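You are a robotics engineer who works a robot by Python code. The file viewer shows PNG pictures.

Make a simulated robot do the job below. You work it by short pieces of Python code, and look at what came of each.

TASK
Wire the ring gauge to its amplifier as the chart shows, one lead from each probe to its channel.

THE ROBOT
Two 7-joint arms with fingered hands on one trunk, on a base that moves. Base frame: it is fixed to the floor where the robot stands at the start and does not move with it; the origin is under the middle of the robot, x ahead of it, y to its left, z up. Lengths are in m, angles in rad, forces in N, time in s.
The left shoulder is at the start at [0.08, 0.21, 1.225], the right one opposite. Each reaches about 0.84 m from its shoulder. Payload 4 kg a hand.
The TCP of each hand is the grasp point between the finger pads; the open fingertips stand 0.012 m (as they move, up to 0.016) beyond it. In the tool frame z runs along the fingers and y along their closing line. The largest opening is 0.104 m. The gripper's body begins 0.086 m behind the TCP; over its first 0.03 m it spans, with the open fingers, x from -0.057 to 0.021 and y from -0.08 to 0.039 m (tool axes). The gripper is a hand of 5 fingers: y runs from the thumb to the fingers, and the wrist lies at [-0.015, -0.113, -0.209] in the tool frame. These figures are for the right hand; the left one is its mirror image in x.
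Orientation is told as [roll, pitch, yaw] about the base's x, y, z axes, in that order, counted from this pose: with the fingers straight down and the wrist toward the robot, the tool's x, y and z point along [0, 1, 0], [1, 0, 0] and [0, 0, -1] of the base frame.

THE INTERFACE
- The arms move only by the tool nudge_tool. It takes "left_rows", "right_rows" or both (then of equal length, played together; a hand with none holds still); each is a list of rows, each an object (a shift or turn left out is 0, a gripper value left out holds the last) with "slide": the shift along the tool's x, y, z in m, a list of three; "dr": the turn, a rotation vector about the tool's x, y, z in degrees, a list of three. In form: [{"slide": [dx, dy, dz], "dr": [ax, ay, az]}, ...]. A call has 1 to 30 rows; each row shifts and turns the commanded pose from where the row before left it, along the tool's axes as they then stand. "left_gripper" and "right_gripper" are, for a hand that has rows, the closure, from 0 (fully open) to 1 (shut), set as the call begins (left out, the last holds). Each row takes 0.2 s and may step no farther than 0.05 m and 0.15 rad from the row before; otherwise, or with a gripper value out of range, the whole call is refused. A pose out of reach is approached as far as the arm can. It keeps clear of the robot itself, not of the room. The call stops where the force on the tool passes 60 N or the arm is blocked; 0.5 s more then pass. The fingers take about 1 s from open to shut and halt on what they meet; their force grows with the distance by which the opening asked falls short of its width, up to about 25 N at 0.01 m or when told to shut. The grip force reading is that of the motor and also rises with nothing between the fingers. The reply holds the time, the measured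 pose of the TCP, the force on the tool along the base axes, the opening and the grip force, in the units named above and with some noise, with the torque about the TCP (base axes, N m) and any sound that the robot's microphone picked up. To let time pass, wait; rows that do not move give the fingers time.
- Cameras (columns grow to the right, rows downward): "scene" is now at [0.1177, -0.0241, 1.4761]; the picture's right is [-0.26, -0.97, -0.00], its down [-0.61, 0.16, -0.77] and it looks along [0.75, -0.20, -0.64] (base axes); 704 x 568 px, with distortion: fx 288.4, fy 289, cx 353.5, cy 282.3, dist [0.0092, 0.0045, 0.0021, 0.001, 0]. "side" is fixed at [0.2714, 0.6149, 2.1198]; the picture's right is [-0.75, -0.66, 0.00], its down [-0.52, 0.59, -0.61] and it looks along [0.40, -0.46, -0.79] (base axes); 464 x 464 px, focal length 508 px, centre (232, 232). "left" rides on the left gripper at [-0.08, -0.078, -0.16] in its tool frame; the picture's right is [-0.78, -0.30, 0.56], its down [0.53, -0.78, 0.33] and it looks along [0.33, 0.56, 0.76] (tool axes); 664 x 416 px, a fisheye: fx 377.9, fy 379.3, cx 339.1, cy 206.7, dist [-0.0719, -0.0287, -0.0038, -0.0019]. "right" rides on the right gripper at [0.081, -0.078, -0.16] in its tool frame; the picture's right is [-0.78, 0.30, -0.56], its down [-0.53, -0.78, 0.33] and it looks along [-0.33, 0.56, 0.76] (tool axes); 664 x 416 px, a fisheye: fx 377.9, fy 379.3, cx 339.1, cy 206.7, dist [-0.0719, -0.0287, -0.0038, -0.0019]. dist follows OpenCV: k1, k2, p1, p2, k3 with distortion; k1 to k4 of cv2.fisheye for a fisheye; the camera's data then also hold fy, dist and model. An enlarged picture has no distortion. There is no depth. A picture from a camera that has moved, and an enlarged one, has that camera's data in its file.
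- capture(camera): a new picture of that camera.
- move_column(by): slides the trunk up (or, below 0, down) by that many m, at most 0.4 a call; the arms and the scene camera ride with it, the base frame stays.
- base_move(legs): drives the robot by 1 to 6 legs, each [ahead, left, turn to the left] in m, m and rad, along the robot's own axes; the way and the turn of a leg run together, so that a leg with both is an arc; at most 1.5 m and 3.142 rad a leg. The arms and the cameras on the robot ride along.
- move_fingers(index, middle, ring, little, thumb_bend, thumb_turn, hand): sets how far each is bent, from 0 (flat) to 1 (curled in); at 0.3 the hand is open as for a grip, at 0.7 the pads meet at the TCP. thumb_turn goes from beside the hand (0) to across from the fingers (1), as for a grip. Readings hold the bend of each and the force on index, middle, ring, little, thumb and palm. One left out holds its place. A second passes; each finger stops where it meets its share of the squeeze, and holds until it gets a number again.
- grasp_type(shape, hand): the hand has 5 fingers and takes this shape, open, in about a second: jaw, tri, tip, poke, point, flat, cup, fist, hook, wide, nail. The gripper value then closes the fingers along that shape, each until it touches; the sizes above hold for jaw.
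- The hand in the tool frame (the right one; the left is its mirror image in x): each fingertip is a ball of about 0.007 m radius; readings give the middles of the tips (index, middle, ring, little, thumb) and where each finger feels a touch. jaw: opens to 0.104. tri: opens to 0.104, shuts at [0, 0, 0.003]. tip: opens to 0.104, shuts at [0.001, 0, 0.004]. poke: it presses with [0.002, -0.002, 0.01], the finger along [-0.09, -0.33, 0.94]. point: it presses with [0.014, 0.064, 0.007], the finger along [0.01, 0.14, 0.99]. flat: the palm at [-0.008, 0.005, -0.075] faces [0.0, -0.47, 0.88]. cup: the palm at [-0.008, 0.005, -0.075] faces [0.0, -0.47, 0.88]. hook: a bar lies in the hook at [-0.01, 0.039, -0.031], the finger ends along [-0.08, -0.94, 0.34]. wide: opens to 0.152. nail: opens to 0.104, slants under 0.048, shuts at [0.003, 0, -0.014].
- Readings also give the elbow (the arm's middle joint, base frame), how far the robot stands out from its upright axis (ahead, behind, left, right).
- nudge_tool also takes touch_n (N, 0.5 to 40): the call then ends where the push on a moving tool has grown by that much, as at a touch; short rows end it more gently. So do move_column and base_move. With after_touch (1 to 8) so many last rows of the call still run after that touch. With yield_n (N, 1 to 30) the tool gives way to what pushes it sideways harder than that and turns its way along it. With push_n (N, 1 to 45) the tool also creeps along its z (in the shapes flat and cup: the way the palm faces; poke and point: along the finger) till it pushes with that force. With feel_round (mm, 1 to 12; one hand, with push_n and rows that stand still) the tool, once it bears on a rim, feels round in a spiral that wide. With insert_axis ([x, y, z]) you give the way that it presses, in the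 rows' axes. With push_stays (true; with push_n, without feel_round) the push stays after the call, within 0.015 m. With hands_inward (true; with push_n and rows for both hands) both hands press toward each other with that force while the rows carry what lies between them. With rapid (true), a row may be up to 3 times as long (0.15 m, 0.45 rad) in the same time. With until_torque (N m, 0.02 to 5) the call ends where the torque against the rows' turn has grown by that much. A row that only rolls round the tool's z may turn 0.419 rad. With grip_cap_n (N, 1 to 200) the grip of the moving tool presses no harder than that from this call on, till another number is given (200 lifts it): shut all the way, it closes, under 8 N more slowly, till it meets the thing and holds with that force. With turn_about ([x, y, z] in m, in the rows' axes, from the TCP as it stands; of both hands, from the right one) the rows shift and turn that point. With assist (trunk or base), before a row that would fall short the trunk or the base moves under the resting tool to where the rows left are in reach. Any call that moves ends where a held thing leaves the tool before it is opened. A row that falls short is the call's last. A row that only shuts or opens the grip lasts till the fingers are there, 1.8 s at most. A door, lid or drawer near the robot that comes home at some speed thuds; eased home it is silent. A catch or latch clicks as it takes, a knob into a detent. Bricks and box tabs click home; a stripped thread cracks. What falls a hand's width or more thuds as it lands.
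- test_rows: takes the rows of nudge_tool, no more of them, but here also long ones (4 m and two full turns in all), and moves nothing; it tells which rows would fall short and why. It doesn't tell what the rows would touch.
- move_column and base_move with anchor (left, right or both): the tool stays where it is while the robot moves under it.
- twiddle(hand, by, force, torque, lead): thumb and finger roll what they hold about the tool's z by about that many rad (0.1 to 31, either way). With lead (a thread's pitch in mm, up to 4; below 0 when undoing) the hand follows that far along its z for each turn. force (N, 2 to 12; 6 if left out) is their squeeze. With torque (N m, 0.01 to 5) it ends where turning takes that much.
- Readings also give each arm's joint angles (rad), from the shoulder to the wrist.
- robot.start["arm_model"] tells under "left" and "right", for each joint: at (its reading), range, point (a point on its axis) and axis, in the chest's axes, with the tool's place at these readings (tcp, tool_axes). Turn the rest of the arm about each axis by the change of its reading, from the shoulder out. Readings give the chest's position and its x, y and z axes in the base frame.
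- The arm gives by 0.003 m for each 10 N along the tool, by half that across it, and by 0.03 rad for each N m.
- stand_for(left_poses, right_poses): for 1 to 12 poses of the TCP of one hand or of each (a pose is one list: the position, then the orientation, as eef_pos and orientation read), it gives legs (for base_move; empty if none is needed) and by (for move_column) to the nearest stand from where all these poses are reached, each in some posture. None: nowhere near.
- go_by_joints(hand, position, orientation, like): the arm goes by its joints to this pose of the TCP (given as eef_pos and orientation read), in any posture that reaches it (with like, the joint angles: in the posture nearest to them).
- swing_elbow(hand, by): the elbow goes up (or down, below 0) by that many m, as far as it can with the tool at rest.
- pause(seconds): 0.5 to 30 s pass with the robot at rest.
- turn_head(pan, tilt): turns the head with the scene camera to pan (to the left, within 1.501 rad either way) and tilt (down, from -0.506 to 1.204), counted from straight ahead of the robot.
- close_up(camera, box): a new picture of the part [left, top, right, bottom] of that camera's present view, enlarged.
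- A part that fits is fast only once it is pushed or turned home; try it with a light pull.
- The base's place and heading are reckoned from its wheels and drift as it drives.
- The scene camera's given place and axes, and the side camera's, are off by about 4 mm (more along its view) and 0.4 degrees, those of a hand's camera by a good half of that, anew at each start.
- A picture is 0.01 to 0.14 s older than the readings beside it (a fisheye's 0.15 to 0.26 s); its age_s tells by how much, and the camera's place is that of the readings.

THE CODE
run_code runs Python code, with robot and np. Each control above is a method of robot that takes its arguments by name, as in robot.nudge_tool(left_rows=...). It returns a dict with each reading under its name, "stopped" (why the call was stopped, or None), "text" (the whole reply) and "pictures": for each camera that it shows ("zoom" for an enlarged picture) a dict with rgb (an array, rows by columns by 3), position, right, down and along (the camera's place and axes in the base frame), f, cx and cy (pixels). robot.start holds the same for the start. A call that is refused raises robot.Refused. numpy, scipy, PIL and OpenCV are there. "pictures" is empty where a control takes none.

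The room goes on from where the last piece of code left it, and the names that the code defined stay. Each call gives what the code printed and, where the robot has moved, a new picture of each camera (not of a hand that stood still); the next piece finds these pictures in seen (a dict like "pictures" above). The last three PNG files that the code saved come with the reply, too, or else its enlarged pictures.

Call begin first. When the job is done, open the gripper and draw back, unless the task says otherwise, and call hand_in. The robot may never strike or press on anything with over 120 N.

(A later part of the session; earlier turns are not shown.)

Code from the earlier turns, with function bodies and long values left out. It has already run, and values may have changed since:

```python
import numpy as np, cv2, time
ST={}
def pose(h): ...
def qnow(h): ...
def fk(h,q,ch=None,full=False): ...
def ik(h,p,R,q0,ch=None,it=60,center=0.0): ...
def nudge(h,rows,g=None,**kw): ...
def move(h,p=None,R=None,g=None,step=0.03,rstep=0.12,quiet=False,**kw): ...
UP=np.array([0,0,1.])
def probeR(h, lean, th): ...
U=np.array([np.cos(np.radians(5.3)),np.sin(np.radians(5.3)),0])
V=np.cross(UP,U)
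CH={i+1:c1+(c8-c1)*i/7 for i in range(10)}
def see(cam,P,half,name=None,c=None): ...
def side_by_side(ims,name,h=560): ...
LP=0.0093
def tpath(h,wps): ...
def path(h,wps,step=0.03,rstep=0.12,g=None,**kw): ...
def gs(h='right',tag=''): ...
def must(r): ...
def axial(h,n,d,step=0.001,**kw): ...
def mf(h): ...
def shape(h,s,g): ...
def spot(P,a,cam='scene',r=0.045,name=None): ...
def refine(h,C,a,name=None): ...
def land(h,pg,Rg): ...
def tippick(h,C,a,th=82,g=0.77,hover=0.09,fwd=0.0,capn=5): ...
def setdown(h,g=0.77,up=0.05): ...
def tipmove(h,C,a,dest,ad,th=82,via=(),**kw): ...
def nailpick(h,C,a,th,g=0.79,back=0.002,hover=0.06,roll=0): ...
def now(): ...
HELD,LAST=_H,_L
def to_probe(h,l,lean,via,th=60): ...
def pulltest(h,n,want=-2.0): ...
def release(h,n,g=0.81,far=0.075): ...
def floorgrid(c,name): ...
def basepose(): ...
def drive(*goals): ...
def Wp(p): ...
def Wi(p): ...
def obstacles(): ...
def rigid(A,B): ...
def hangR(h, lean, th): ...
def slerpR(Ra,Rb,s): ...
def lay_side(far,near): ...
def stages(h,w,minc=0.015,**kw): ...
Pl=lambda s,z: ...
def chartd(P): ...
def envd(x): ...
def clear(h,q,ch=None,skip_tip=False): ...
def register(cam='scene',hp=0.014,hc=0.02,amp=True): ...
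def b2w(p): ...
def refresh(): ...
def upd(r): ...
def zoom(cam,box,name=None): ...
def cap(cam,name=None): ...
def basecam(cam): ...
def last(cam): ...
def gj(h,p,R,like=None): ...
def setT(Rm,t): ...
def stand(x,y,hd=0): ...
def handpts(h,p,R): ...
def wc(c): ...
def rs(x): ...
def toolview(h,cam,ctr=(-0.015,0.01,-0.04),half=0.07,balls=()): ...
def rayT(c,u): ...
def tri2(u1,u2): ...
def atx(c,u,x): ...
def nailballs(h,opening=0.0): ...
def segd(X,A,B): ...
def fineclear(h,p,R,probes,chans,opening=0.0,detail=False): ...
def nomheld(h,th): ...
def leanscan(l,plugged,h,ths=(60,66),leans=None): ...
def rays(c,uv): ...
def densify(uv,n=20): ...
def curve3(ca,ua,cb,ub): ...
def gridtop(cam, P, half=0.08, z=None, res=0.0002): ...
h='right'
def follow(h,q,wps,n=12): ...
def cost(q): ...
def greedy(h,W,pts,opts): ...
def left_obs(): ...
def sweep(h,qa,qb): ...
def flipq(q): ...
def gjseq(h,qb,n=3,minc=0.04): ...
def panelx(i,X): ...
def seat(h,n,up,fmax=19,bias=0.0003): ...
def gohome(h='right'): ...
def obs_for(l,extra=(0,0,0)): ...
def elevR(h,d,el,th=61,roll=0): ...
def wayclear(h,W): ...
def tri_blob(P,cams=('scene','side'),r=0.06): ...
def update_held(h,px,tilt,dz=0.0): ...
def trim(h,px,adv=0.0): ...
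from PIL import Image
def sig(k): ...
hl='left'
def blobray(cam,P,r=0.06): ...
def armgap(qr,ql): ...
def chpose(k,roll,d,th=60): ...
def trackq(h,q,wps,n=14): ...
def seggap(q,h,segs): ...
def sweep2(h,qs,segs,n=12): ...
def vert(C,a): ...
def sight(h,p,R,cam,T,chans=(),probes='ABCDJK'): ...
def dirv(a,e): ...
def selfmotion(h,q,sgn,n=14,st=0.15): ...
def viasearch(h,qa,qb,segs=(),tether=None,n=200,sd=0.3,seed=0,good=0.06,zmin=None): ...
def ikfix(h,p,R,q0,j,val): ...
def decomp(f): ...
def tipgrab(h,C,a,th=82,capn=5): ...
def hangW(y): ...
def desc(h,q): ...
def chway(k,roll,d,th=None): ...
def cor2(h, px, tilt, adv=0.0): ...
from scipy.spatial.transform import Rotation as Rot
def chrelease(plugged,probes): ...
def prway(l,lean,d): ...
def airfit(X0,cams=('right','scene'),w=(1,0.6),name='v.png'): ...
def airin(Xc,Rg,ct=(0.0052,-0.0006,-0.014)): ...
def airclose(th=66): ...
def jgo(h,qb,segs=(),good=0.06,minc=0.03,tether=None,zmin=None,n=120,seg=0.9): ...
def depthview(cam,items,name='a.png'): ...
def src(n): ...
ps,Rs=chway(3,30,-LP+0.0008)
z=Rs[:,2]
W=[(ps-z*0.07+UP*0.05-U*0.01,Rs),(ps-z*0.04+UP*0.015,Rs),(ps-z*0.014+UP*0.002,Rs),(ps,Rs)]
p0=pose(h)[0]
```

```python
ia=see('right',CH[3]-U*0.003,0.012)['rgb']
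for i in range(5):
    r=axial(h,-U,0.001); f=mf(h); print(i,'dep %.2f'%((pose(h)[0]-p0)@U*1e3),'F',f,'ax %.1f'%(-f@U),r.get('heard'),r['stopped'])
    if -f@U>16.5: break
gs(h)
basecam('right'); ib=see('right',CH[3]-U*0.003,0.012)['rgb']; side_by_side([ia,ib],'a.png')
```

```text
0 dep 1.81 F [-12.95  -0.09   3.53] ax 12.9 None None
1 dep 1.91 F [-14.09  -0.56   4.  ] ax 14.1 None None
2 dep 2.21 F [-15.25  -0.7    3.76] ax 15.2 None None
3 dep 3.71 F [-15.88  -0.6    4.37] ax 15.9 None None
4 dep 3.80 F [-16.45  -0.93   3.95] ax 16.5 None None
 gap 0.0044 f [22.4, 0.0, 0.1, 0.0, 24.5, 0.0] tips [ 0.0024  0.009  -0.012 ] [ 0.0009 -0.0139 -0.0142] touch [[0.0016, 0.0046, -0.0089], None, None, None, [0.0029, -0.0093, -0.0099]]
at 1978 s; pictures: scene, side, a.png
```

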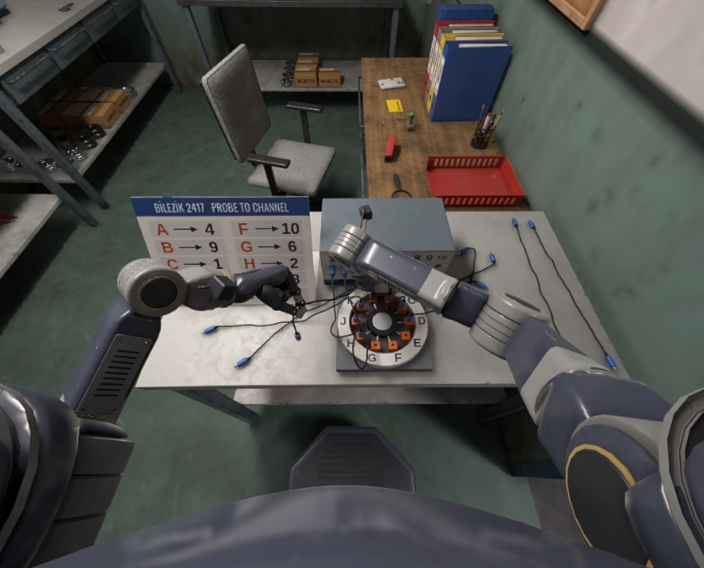

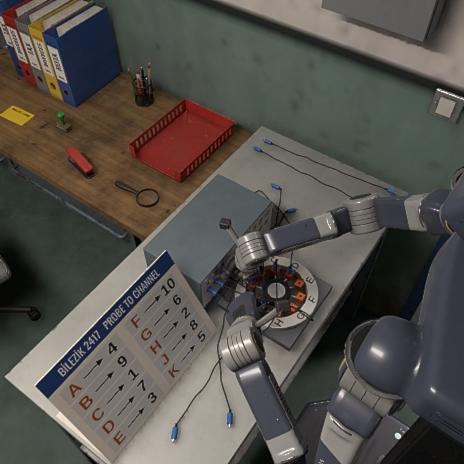

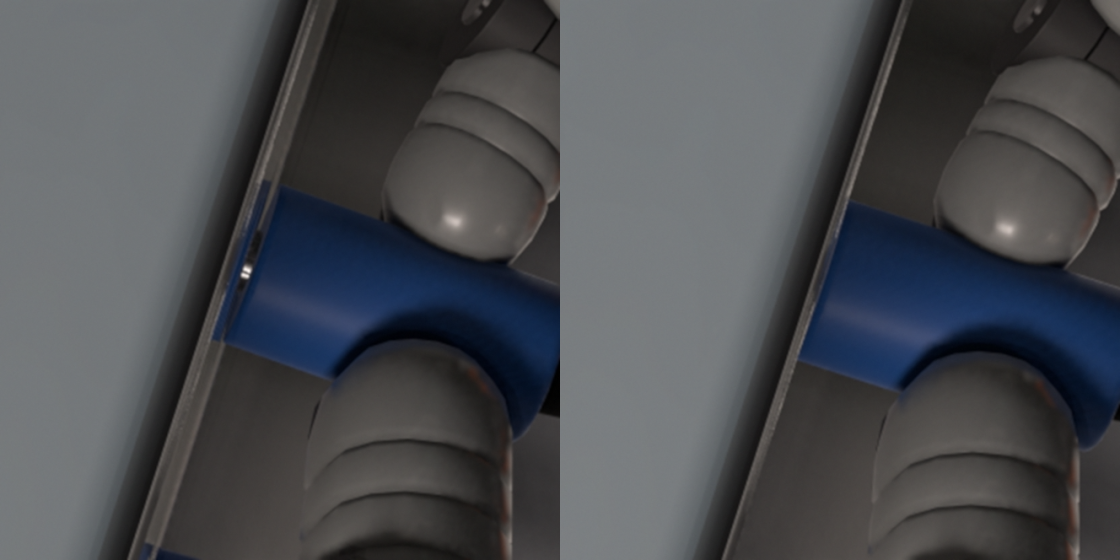

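```python
for i in range(6):
    f=mf(h); ax=-f@U
    if ax<1.5: break
    axial(h,-U,-min(0.003,max(0.001,ax/2200))); print('ax %.1f'%(-mf(h)@U),'dep %.2f'%((pose(h)[0]-p0)@U*1e3))
basecam('right'); ib=see('right',CH[3]-U*0.003,0.012)['rgb']; side_by_side([ia,ib],'a.png')
```

```text
ax 12.6 dep 3.70
ax 7.6 dep 3.50
ax 2.9 dep 2.72
ax -0.1 dep 2.32
at 1983 s; pictures: scene, side, a.png
```

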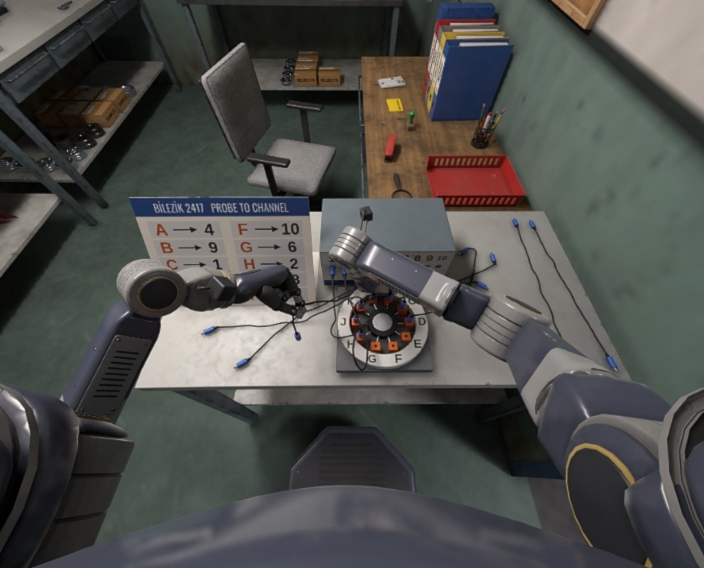

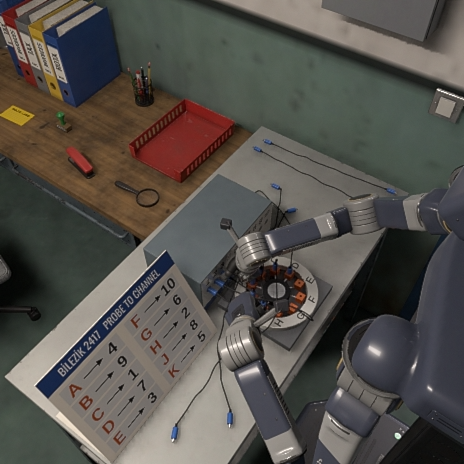

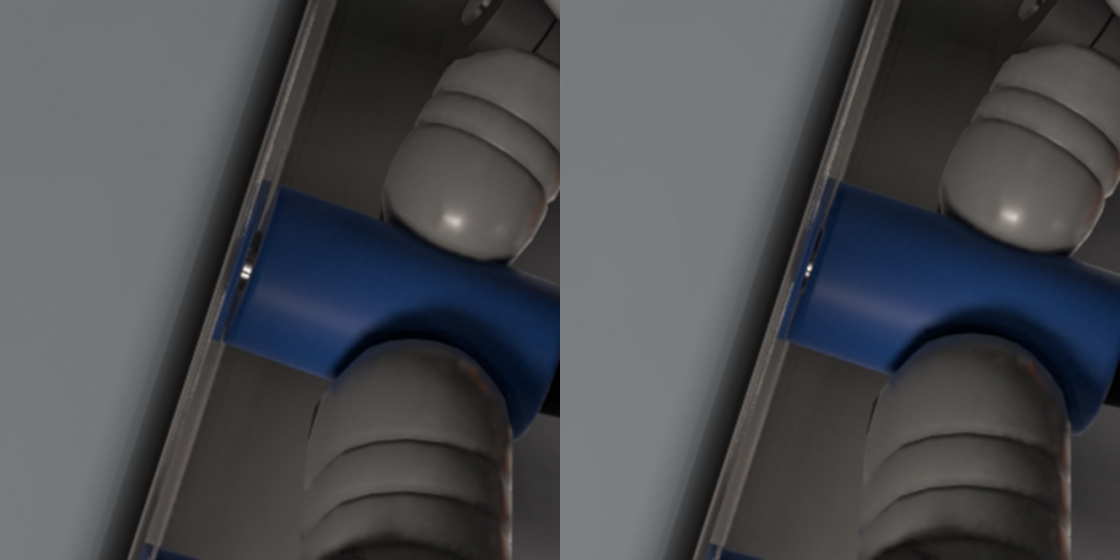

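```python
chrelease([1,2],'ABCDHJK')
p,R=pose(h)
must(path(h,[(p+UP*0.05-V*0.03,R),(np.array([0.759,-0.162,1.125]),R)],step=0.02,touch_n=3))
```

```text
pull -2.7 N after 1.1 mm
every row is in reach [(0.0139, 'amp', 4), (0.0246, 'amp', 4), (0.0543, 'amp', 0)]
right at [0.7507 0.011  1.0386] err mm 2.8 F [0.15 0.62 0.6 ] gap 0.0201 q [ 0.28  0.88 -1.22  1.6   0.49 -1.85  2.82] stop: None
right at [ 0.7599 -0.1624  1.126 ] err mm 1.4 F [ 0.03 -0.3   0.4 ] gap 0.0201 q [ 0.8   1.01 -1.15  1.86  0.72 -1.96  2.48] stop: None
at 2002 s; pictures: scene, right, side
```

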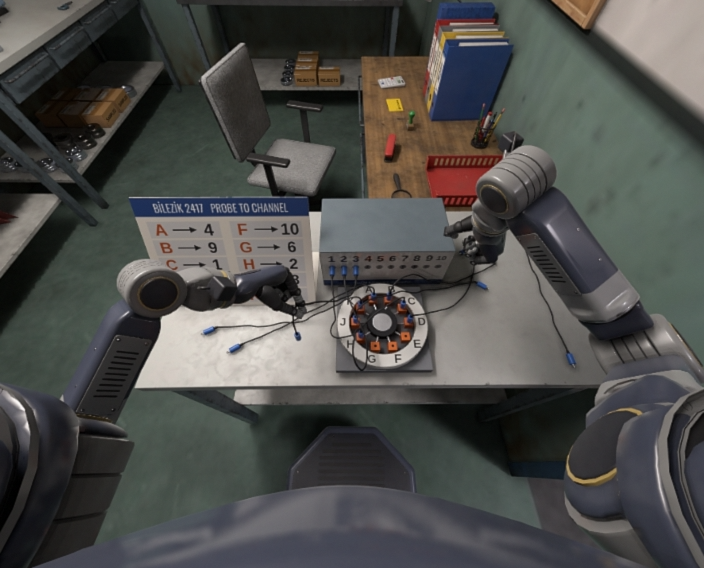

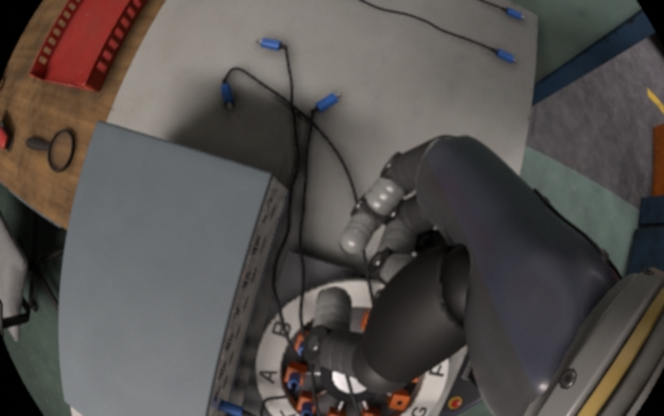

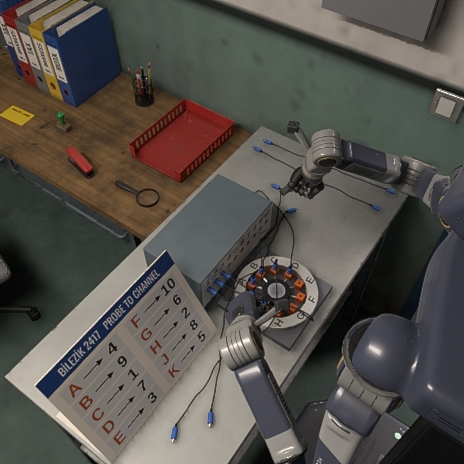

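```python
r=upd(robot.base_move(legs=[[-0.07,0,0]],anchor='left',touch_n=4)); print(r['stopped'], pose(hl)[0], pose(h)[0], qnow(hl), qnow(h))
upd(robot.pause(seconds=1.5))
print(register())
X=tri_blob(np.array([0.59,0.155,0.96]),('scene','left'))
for l_ in (190,200,208,215,225):
    HELD[h]=nomheld(h,66)
    print(l_, fineclear(h,*prway('E',l_,-LP),'ABCDHJK',[1,2,3],0.0,True), fineclear(h,*prway('E',l_,-LP),'ABCDHJK',[1,2,3],0.02))
```

```text
None [0.5846 0.1353 1.0923] [ 0.689  -0.1693  1.125 ] [ 1.194  0.733 -1.375  1.909  1.258 -1.23   0.264] [ 0.805  1.011 -1.15   1.862  0.716 -1.96   2.484]
resid mm [0.3 0.1 0.  0.2 0.3 0.  0.1 0.2 0.3 0.1]
resid mm [0.3 0.1 0.  0.2 0.3 0.  0.1 0.2 0.3 0.1]
re-registered: yaw -0.11 ring shift mm [ 0.7 -0.2  0. ]
None
blob [0.593  0.1666 0.9301] miss mm [np.float64(1.3), np.float64(1.3)]
190 [(0.0062, 'ring', 0), (0.0253, 'table', 5), (0.0296, 'D', 4), (0.0613, 'H', 0)] (0.0062, 'ring', 0)
200 [(0.0062, 'ring', 0), (0.0253, 'table', 5), (0.0275, 'D', 4), (0.0687, 'H', 0)] (0.0062, 'ring', 0)
208 [(0.0062, 'ring', 0), (0.025, 'D', 4), (0.0253, 'table', 5), (0.0682, 'C', 4)] (0.0062, 'ring', 0)
215 [(0.0062, 'ring', 0), (0.022, 'D', 4), (0.0253, 'table', 5), (0.0657, 'C', 4)] (0.0062, 'ring', 0)
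225 [(0.0062, 'ring', 0), (0.017, 'D', 4), (0.0253, 'table', 5), (0.0603, 'C', 4)] (0.0062, 'ring', 0)
at 2009 s; pictures: scene, right, side, 2765_zoom.png, 2768_zoom.png, 2771_zoom.png
```

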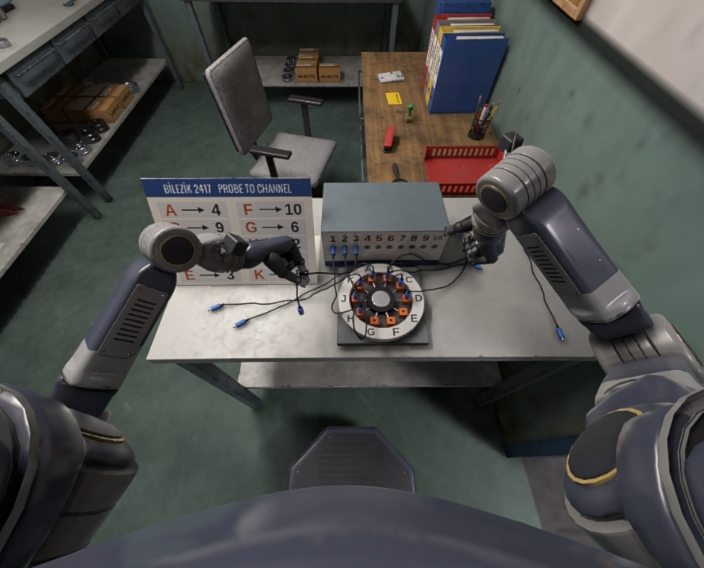

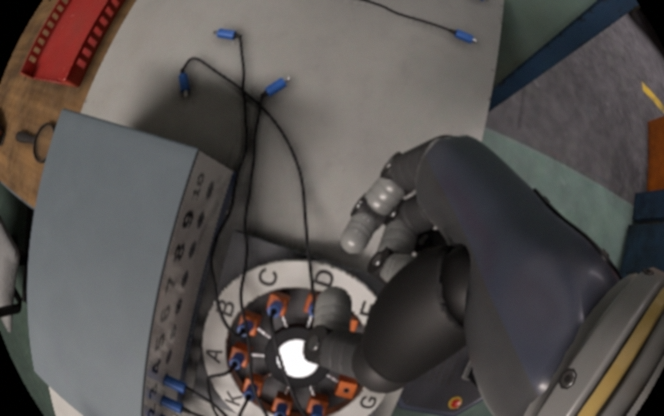

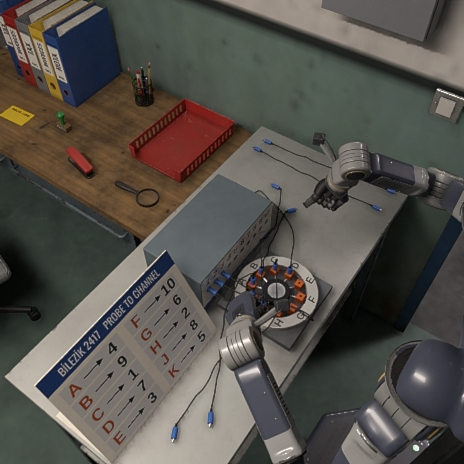

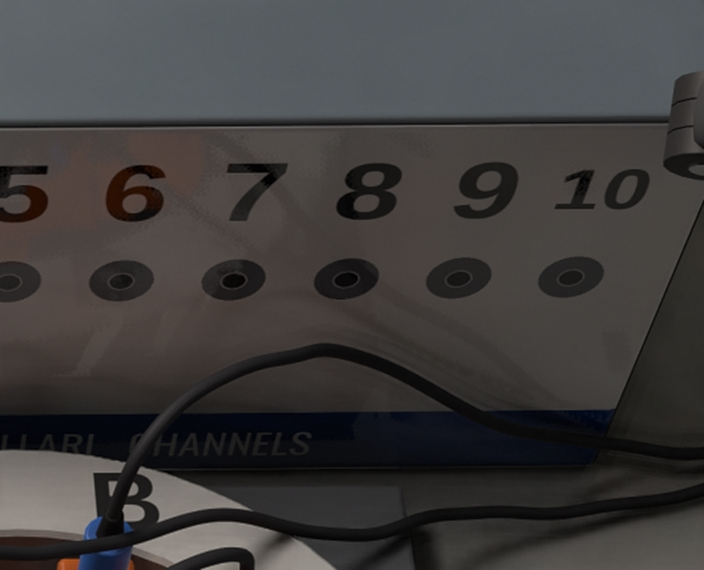

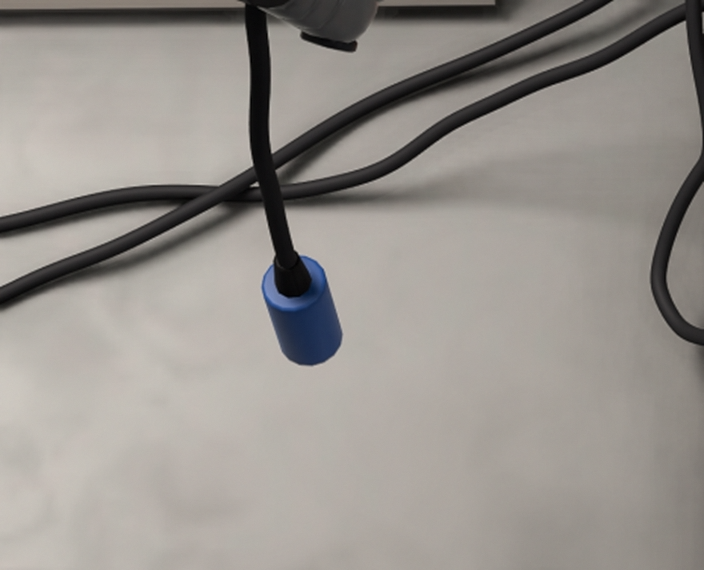

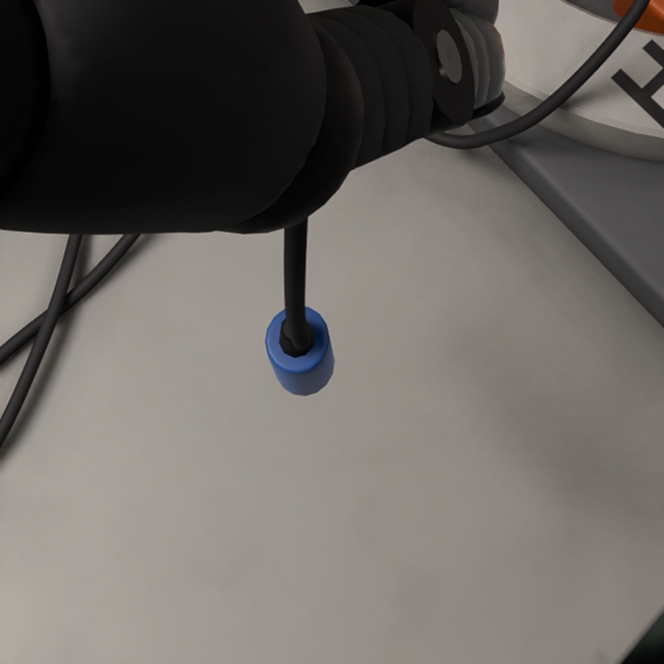

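```python
Rg=probeR(h,208,66); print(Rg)
pg=X-Rg@np.array([0.0052,-0.0006,-0.014]); print('pg',pg,'behind',pg-Rg[:,2]*0.075,'wrist',pg+Rg@np.array([-0.015,-0.113,-0.209]))
src('sweep2'); src('viasearch')
pa=np.array([0.49,0.10,1.0])
qb=ik(h,pa,Rg,np.array([-0.41,-0.45,0.08,1.97,-2.07,0.8,0.69])); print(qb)
```

```text
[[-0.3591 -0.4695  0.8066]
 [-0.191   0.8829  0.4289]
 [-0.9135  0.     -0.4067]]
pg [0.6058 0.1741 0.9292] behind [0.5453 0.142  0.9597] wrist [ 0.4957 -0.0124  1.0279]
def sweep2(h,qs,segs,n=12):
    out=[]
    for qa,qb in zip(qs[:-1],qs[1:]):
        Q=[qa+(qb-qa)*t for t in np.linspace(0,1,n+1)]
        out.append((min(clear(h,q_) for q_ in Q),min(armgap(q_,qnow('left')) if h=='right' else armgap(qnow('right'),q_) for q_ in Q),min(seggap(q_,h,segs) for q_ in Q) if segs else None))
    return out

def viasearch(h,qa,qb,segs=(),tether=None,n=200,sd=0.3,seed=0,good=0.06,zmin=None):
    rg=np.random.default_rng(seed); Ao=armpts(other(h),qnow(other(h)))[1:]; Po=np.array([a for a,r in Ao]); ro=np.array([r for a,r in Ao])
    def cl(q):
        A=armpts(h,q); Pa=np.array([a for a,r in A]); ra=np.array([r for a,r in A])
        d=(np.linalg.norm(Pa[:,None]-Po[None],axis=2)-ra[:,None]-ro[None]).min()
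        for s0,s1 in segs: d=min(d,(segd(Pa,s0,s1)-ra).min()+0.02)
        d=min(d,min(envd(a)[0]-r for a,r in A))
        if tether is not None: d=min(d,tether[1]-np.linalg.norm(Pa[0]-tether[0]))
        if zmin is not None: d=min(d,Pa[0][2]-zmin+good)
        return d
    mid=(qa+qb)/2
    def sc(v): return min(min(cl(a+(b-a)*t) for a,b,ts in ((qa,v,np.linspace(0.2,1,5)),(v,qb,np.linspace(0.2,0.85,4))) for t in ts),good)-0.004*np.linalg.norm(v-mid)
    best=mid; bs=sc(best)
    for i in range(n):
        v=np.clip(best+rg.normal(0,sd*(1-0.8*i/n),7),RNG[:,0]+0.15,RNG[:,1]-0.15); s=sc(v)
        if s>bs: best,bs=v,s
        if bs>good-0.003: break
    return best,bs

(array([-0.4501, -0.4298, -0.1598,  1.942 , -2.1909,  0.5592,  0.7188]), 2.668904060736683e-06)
at 2009 s; pictures: none, as the robot has not moved
```

```python
basecam('side'); basecam('right'); basecam('left')
Pq=np.array([0.59,0.02,0.97])
side_by_side([see('scene',Pq,0.12)['rgb'],see('side',Pq,0.12)['rgb']],'a.png',h=640)
hp=[(np.array([0.53,0.015,0.985]),np.array([0.62,0.02,0.99]))]
for ln in (180,190,200,208):
    R_=probeR(h,ln,66); pg=X-R_@np.array([0.0052,-0.0006,-0.014]); o=[]
    for pp in (pg,pg-R_[:,2]*0.075):
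        q,e=ik(h,pp,R_,np.array([-0.41,-0.45,0.08,1.97,-2.07,0.8,0.69])); o.append((np.round(q,2),'%.1e'%e,clear(h,q),round(seggap(q,h,hp),3),round(armgap(q,qnow(hl)),3)))
    print(ln,o)
```

```text
180 [(array([ 1.03, -0.42, -1.46,  1.34, -2.83,  0.1 ,  1.07]), '1.7e-04', (0.069, 'table', 0), 0.062, np.float64(0.103)), (array([ 0.72, -0.64, -1.15,  1.54, -2.83,  0.1 ,  0.89]), '8.4e-05', (0.1, 'table', 0), 0.102, np.float64(0.107))]
190 [(array([-1.84,  0.07,  1.11,  1.36, -2.83,  0.16,  1.45]), '4.8e-03', (0.062, 'table', 5), 0.03, np.float64(0.104)), (array([ 0.4 , -0.37, -1.02,  1.62, -2.83,  0.23,  1.17]), '1.5e-04', (0.1, 'table', 0), 0.08, np.float64(0.109))]
200 [(array([-0.45,  0.03, -0.26,  1.37, -2.18,  0.29,  0.81]), '4.4e-05', (0.055, 'table', 5), 0.014, np.float64(0.105)), (array([-0.35, -0.2 , -0.39,  1.65, -2.48,  0.32,  1.04]), '4.6e-05', (0.092, 'ring', 2), 0.059, np.float64(0.111))]
208 [(array([-0.47,  0.06, -0.14,  1.35, -1.95,  0.5 ,  0.52]), '9.8e-06', (0.047, 'table', 5), 0.002, np.float64(0.106)), (array([-0.47, -0.18, -0.16,  1.65, -2.11,  0.51,  0.67]), '6.3e-06', (0.084, 'ring', 2), 0.043, np.float64(0.114))]
at 2009 s; pictures: a.png
```

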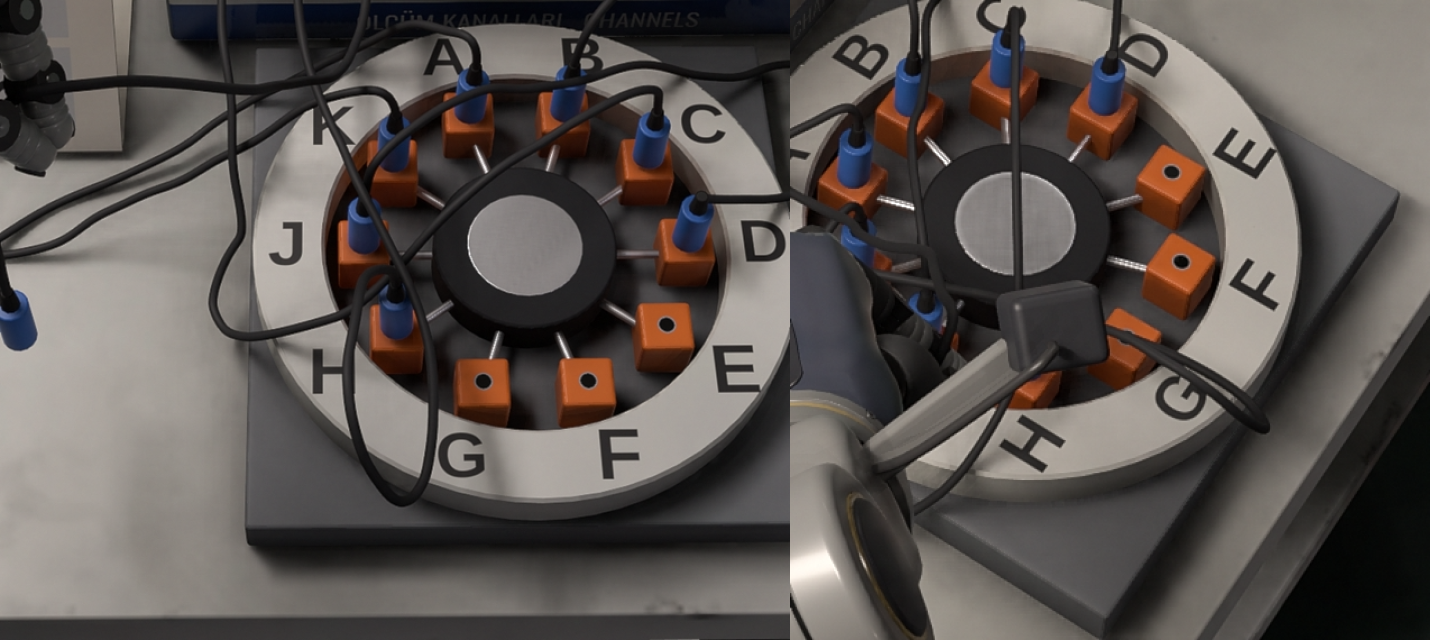

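```python
Rg=probeR(h,202,66); pg=X-Rg@np.array([0.0052,-0.0006,-0.014])
pa=pg-Rg[:,2]*0.11+UP*0.035
qb,e=ik(h,pa,Rg,np.array([-0.41,-0.45,0.08,1.97,-2.07,0.8,0.69])); print(pa,qb,e,clear(h,qb),seggap(qb,h,hp))
pe=pose(hl)[0]
segs=hp+[(CH[3]-U*0.04,pe),(pe,X)]
jgo(h,qb,segs)
```

```text
[0.5134 0.1351 1.0089] [-0.3056 -0.3072 -0.414   1.8833 -2.6013  0.4608  1.1265] 7.212270700864572e-05 (0.132, 'ring', 0) 0.078
via [ 0.98  0.18 -0.24  2.12 -1.02 -0.93  1.98] 0.056 [((0.088, 'cab', 0), np.float64(0.28), 0.232), ((0.088, 'cab', 0), np.float64(0.056), 0.025)]
right gj [ 0.7544 -0.3615  1.2516] q [ 1.31  1.16 -1.4   2.01  0.2  -1.45  2.88] elbow [ 0.343 -0.464  1.235] stop None
  off plan ((0.044, 'cab', 0), np.float64(0.37), 0.289)
Traceback (most recent call last):
  File "code327", line 6, in <module>
    jgo(h,qb,segs)
    ~~~^^^^^^^^^^^
  File "code292", line 13, in jgo
    must(gj(h,*fk(h,q),q))
         ~~^^^^^^^^^^^^^^
Refused: it found no way there; nothing moved
at 2012 s; pictures: scene, right, side
```

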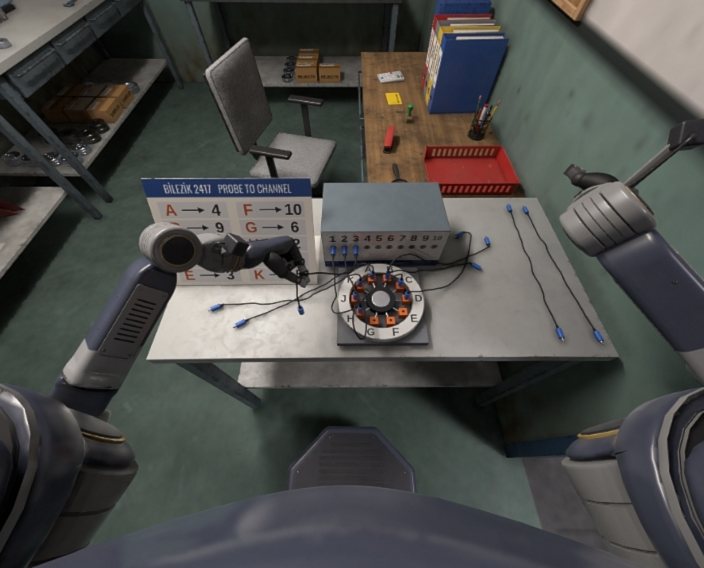

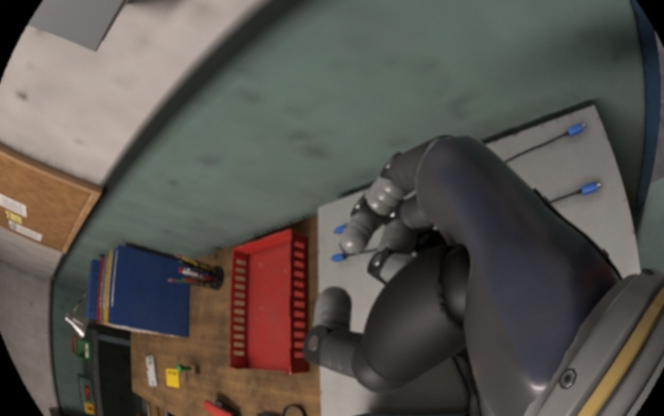

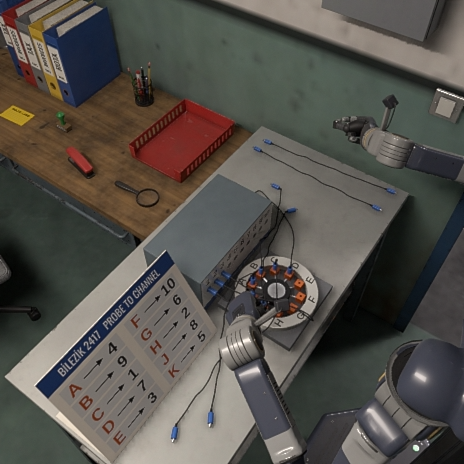

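```python
qa=qnow(h); print(sweep2(h,[qa,qb],segs))
for t in np.linspace(0,1,7):
    q=qa+(qb-qa)*t; print(np.round(q,2),np.round(fk(h,q)[0],3),clear(h,q))
for sd_ in range(3):
    v,s=viasearch(h,qa,qb,segs,n=120,seed=sd_+1); print(np.round(v,2),s,np.round(fk(h,v)[0],3),sweep2(h,[qa,v,qb],segs))
```

```text
[((0.134, 'ring', 0), np.float64(0.025), 0.008)]
[ 1.31  1.16 -1.4   2.01  0.2  -1.45  2.88] [ 0.751 -0.36   1.255] (0.183, 'cab', 1)
[ 1.04  0.92 -1.24  1.99 -0.27 -1.13  2.58] [ 0.795 -0.241  1.341] (0.245, 'cab', 1)
[ 0.77  0.67 -1.07  1.97 -0.74 -0.81  2.29] [ 0.782 -0.143  1.387] (0.244, 'table', 7)
[ 0.5   0.43 -0.91  1.95 -1.2  -0.49  2.  ] [ 0.748 -0.049  1.376] (0.226, 'table', 7)
[ 0.23  0.18 -0.74  1.92 -1.67 -0.18  1.71] [0.7   0.05  1.306] (0.241, 'ring', 8)
[-0.04 -0.06 -0.58  1.9  -2.13  0.14  1.42] [0.625 0.129 1.177] (0.213, 'ring', 5)
[-0.31 -0.31 -0.41  1.88 -2.6   0.46  1.13] [0.514 0.136 1.01 ] (0.134, 'ring', 0)
[ 1.13 -0.38 -0.63  1.92 -1.41 -0.61  1.87] 0.05560446879968537 [ 0.603 -0.412  1.053] [((0.158, 'cab', 1), np.float64(0.32), 0.227), ((0.132, 'ring', 0), np.float64(0.069), 0.039)]
[ 0.82 -0.29 -0.39  1.88 -1.31 -0.48  1.84] 0.05617451818557783 [ 0.648 -0.389  1.061] [((0.161, 'cab', 1), np.float64(0.355), 0.235), ((0.13, 'amp', 0), np.float64(0.069), 0.039)]
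[ 0.93 -0.32 -0.37  2.06 -1.09 -0.32  1.9 ] 0.05571624310092658 [ 0.633 -0.405  1.15 ] [((0.15, 'cab', 1), np.float64(0.347), 0.272), ((0.134, 'ring', 0), np.float64(0.067), 0.038)]
at 2012 s; pictures: none, as the robot has not moved
```

```python
for t in (0.25,0.5):
    q=qa+(qb-qa)*t; must(gj(h,*fk(h,q),q))
qm,e=ik(h,np.array([0.56,0.0,1.17]),Rg,qb); print(qm,e,clear(h,qm))
print(sweep2(h,[qnow(h),qm,qb],segs))
for t in np.linspace(0,1,5):
    q=qnow(h)+(qm-qnow(h))*t; print(np.round(q,2),np.round(fk(h,q)[0],3),clear(h,q))
```

```text
right gj [ 0.7924 -0.1894  1.3703] q [ 1.02  1.23 -1.51  2.   -0.42 -1.18  2.88] elbow [ 0.419 -0.441  1.26 ] stop None
right gj [ 0.7463 -0.0479  1.374 ] q [ 0.76  1.3  -1.76  1.96 -0.91 -1.31  2.53] elbow [ 0.483 -0.401  1.282] stop None
[-0.2028 -0.1111  0.1308  2.374  -2.2474  1.327   1.1592] 2.209978694237024e-05 (0.263, 'ring', 0)
[((0.187, 'cab', 7), np.float64(0.104), 0.146), ((0.132, 'ring', 0), np.float64(0.065), 0.044)]
[ 0.76  1.3  -1.76  1.96 -0.91 -1.31  2.53] [ 0.743 -0.046  1.375] (0.187, 'cab', 7)
[ 0.52  0.94 -1.29  2.06 -1.25 -0.65  2.19] [0.622 0.074 1.485] (0.269, 'table', 7)
[ 0.28  0.59 -0.81  2.17 -1.58  0.01  1.84] [0.56  0.079 1.505] (0.209, 'ring', 7)
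[ 0.04  0.24 -0.34  2.27 -1.91  0.67  1.5 ] [0.577 0.072 1.391] (0.234, 'table', 7)
[-0.2  -0.11  0.13  2.37 -2.25  1.33  1.16] [ 0.56 -0.    1.17] (0.263, 'ring', 0)
at 2017 s; pictures: scene, right, side
```

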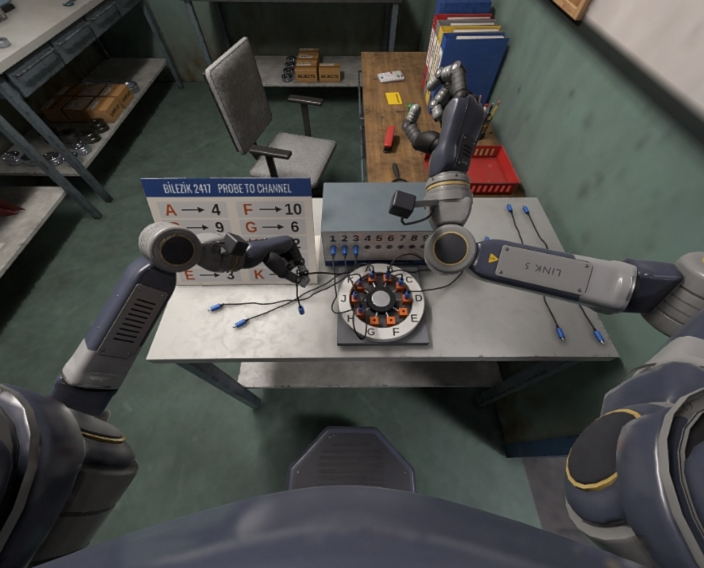

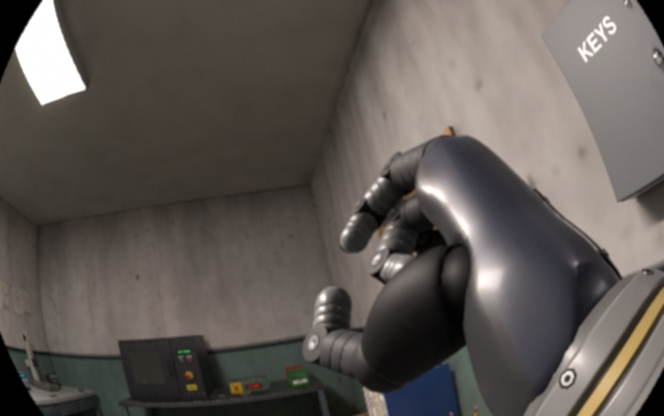

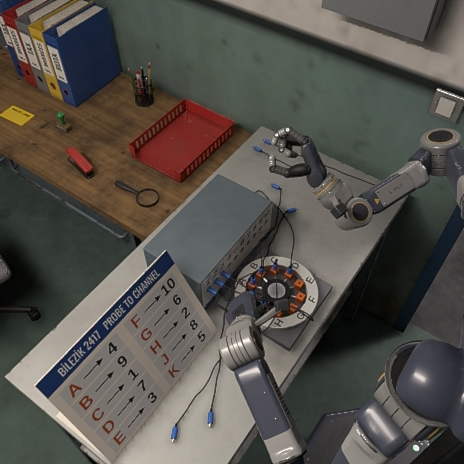

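```python
qa=qnow(h)
for t in (0.7,1.0):
    q=qa+(qm-qa)*t
    print(sweep2(h,[qnow(h),q],segs))
    try: must(gj(h,*fk(h,q),q))
    except robot.Refused as e: print('refused',e)
```

```text
[((0.187, 'cab', 7), np.float64(0.142), 0.231)]
refused it found no way there; nothing moved
[((0.187, 'cab', 7), np.float64(0.104), 0.146)]
right gj [0.5594 0.0013 1.1695] q [-0.2  -0.12  0.12  2.38 -2.25  1.32  1.16] elbow [ 0.213 -0.214  1.063] stop None
at 2025 s; pictures: scene, right, side
```

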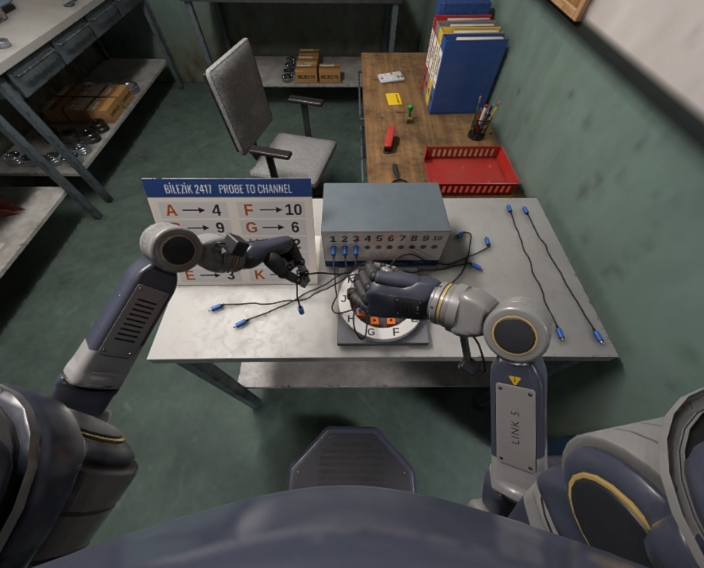

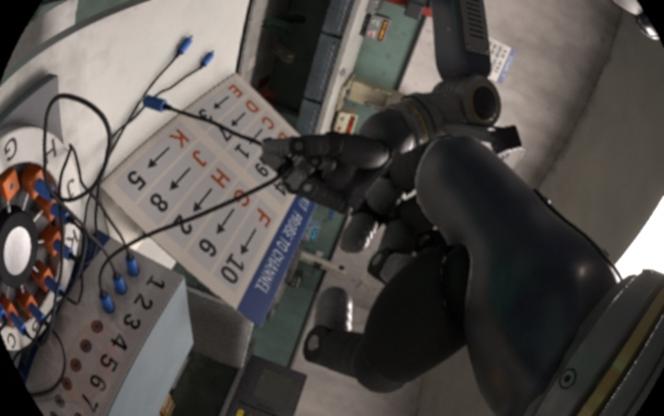

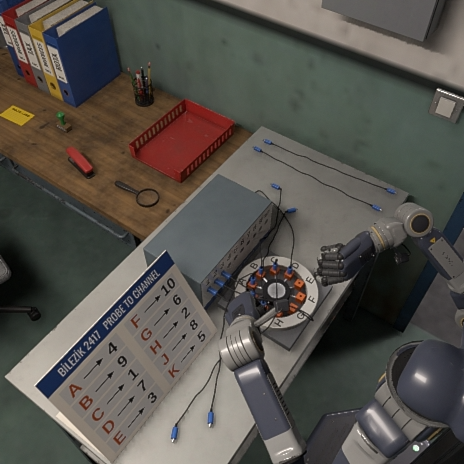

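```python
shape(h,'nail',0.74)
Wp=[(np.array([0.50,0.07,1.07]),Rg),(pa,Rg),(pg-Rg[:,2]*0.075,Rg)]
print(tpath(h,Wp))
must(path(h,Wp,step=0.02,touch_n=3))
upd(robot.pause(seconds=1.0))
X=tri_blob(X,('right','scene'))
Xc=airfit(X)
```

```text
every row is in reach
right at [0.5452 0.1463 0.9601] err mm 2.4 F [ 0.01 -0.1  -0.1 ] gap 0.0263 q [-0.36 -0.2  -0.34  1.66 -2.34  0.36  0.89] stop: None
blob [0.5881 0.1648 0.9422] miss mm [np.float64(0.7), np.float64(0.7)]
(array([0.59  , 0.1659, 0.9424]), array([ 0.    , -0.0002, -1.    ]), [(164, 0.98), (167, 0.13)])
at 2040 s; pictures: scene, right, side, v.png
```

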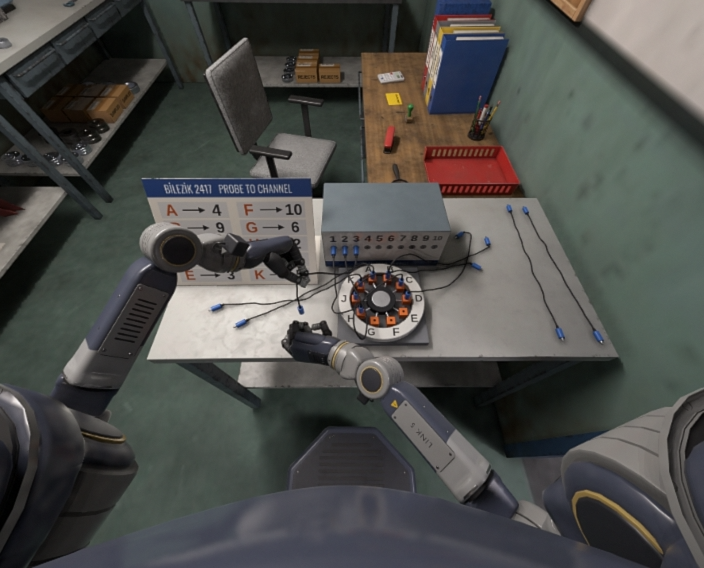

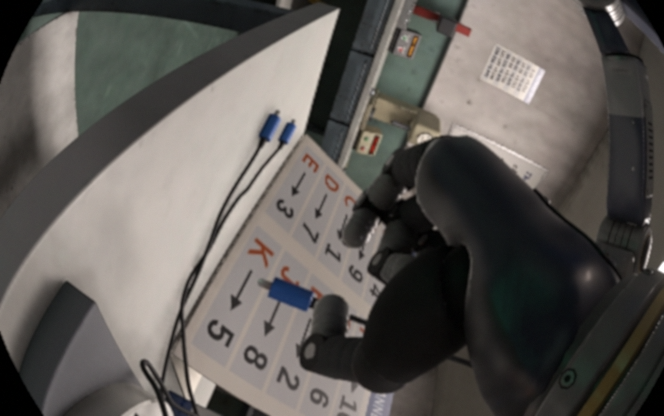

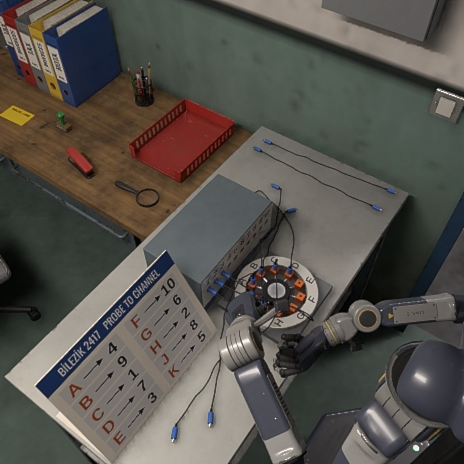

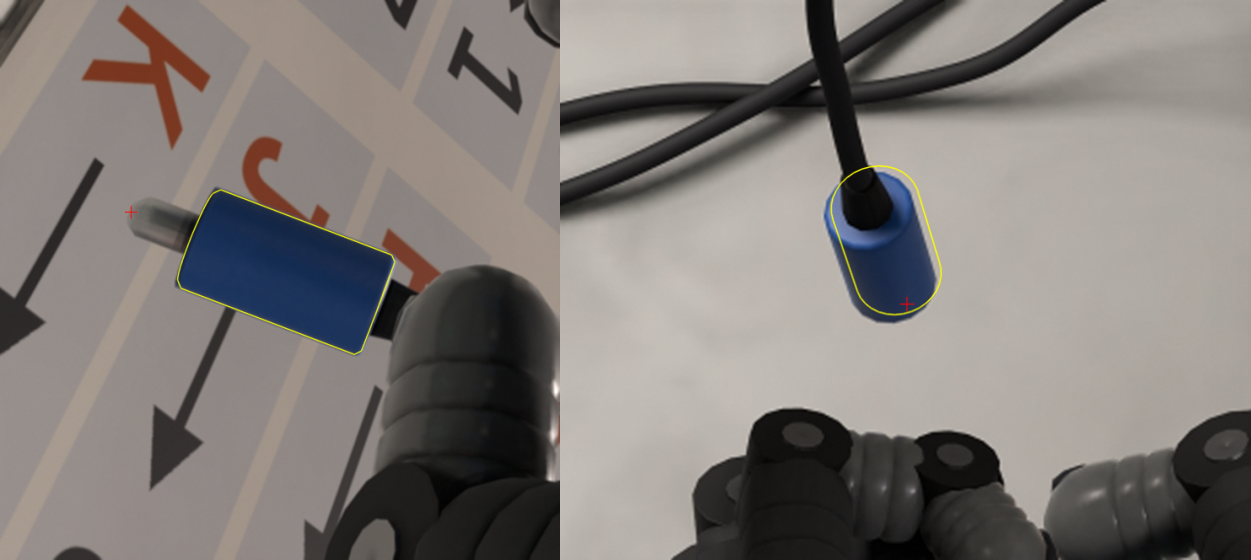

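```python
Xc=(Xc+X)/2
airin(Xc,Rg)
gs(h)
s1=see('scene',Xc,0.035) if basecam('scene') else None
side_by_side([np.array(Image.open('v.png'))[:,:560],s1['rgb']],'v.png')
```

```text
right at [0.6018 0.1722 0.9407] err mm 1.2 deg 0.3 F [-0.83  0.33  0.1 ] stop: None
(array([0.5913, 0.1655, 0.9427]), array([ 0.0001, -0.    , -1.    ]), [(164, 0.87)]) tool [ 0.0034 -0.0022 -0.012 ] Xc tool [ 0.0046 -0.0014 -0.0138]
 gap 0.0263 f [0.0, 0.0, 0.1, 0.0, 0.1, 0.0] tips [ 0.002   0.0196 -0.0141] [ 0.002  -0.0216 -0.0145] touch None
at 2047 s; pictures: scene, right, side, v.png
```

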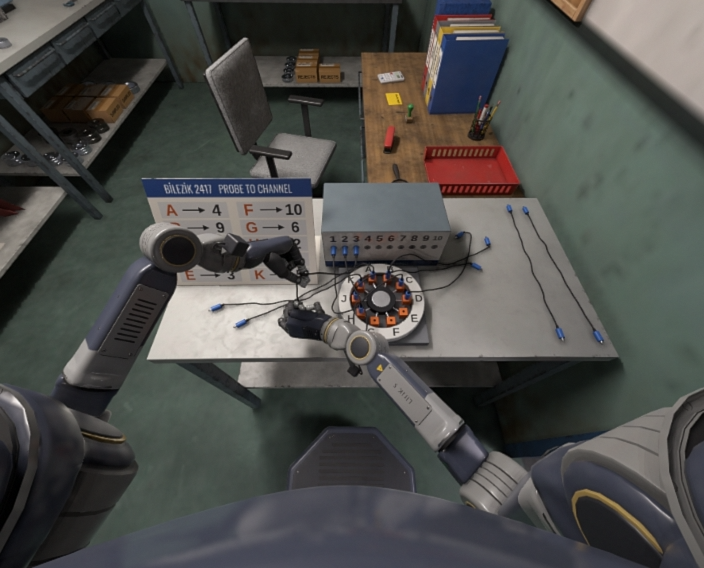

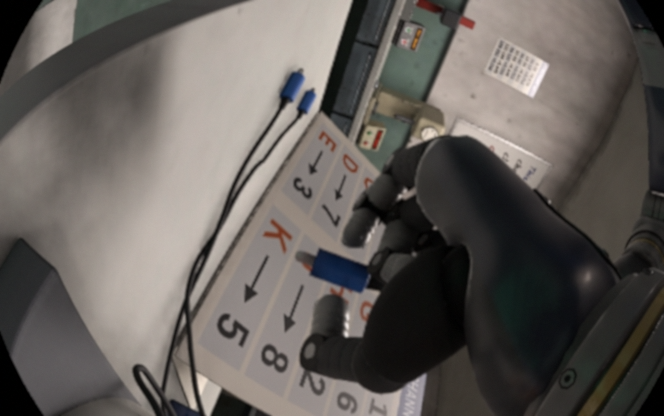

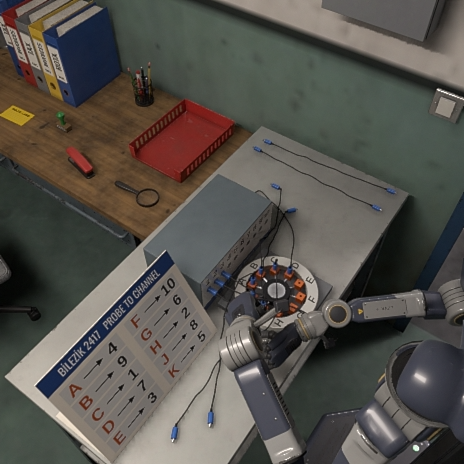

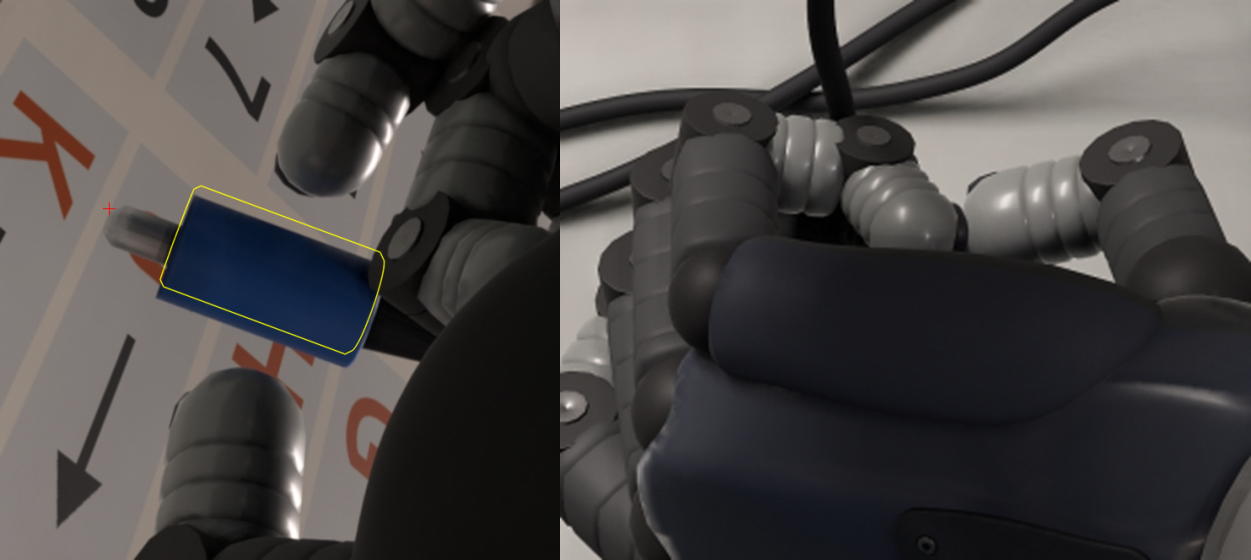

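```python
nudge(h,[{'slide':[-0.002,-0.001,0.001]},{},{}])
airclose()
```

```text
shut gap 0.0091 f [4.8, 0.0, 0.0, 0.0, 4.9, 0.0] tips [ 0.0042  0.0107 -0.0142] [ 0.0027 -0.0138 -0.0154] touch [[0.0034, 0.0069, -0.0136], None, None, None, [0.0027, -0.0081, -0.0147]] 
12 gap 0.0074 f [11.2, 0.0, 0.0, 0.0, 11.2, 0.0] tips [ 0.004   0.0103 -0.0135] [ 0.003  -0.0123 -0.0152] touch [[0.0049, 0.0061, -0.0135], None, None, None, [0.0036, -0.0077, -0.0154]] 
in hand [ 0.0034 -0.0003 -0.0139] [ 0.925  -0.0276  0.379 ] theta 67.7 [(96, 0.83)] offs mm [array([0., 0., 0.])]
at 2051 s; pictures: scene, right, side, v.png
```

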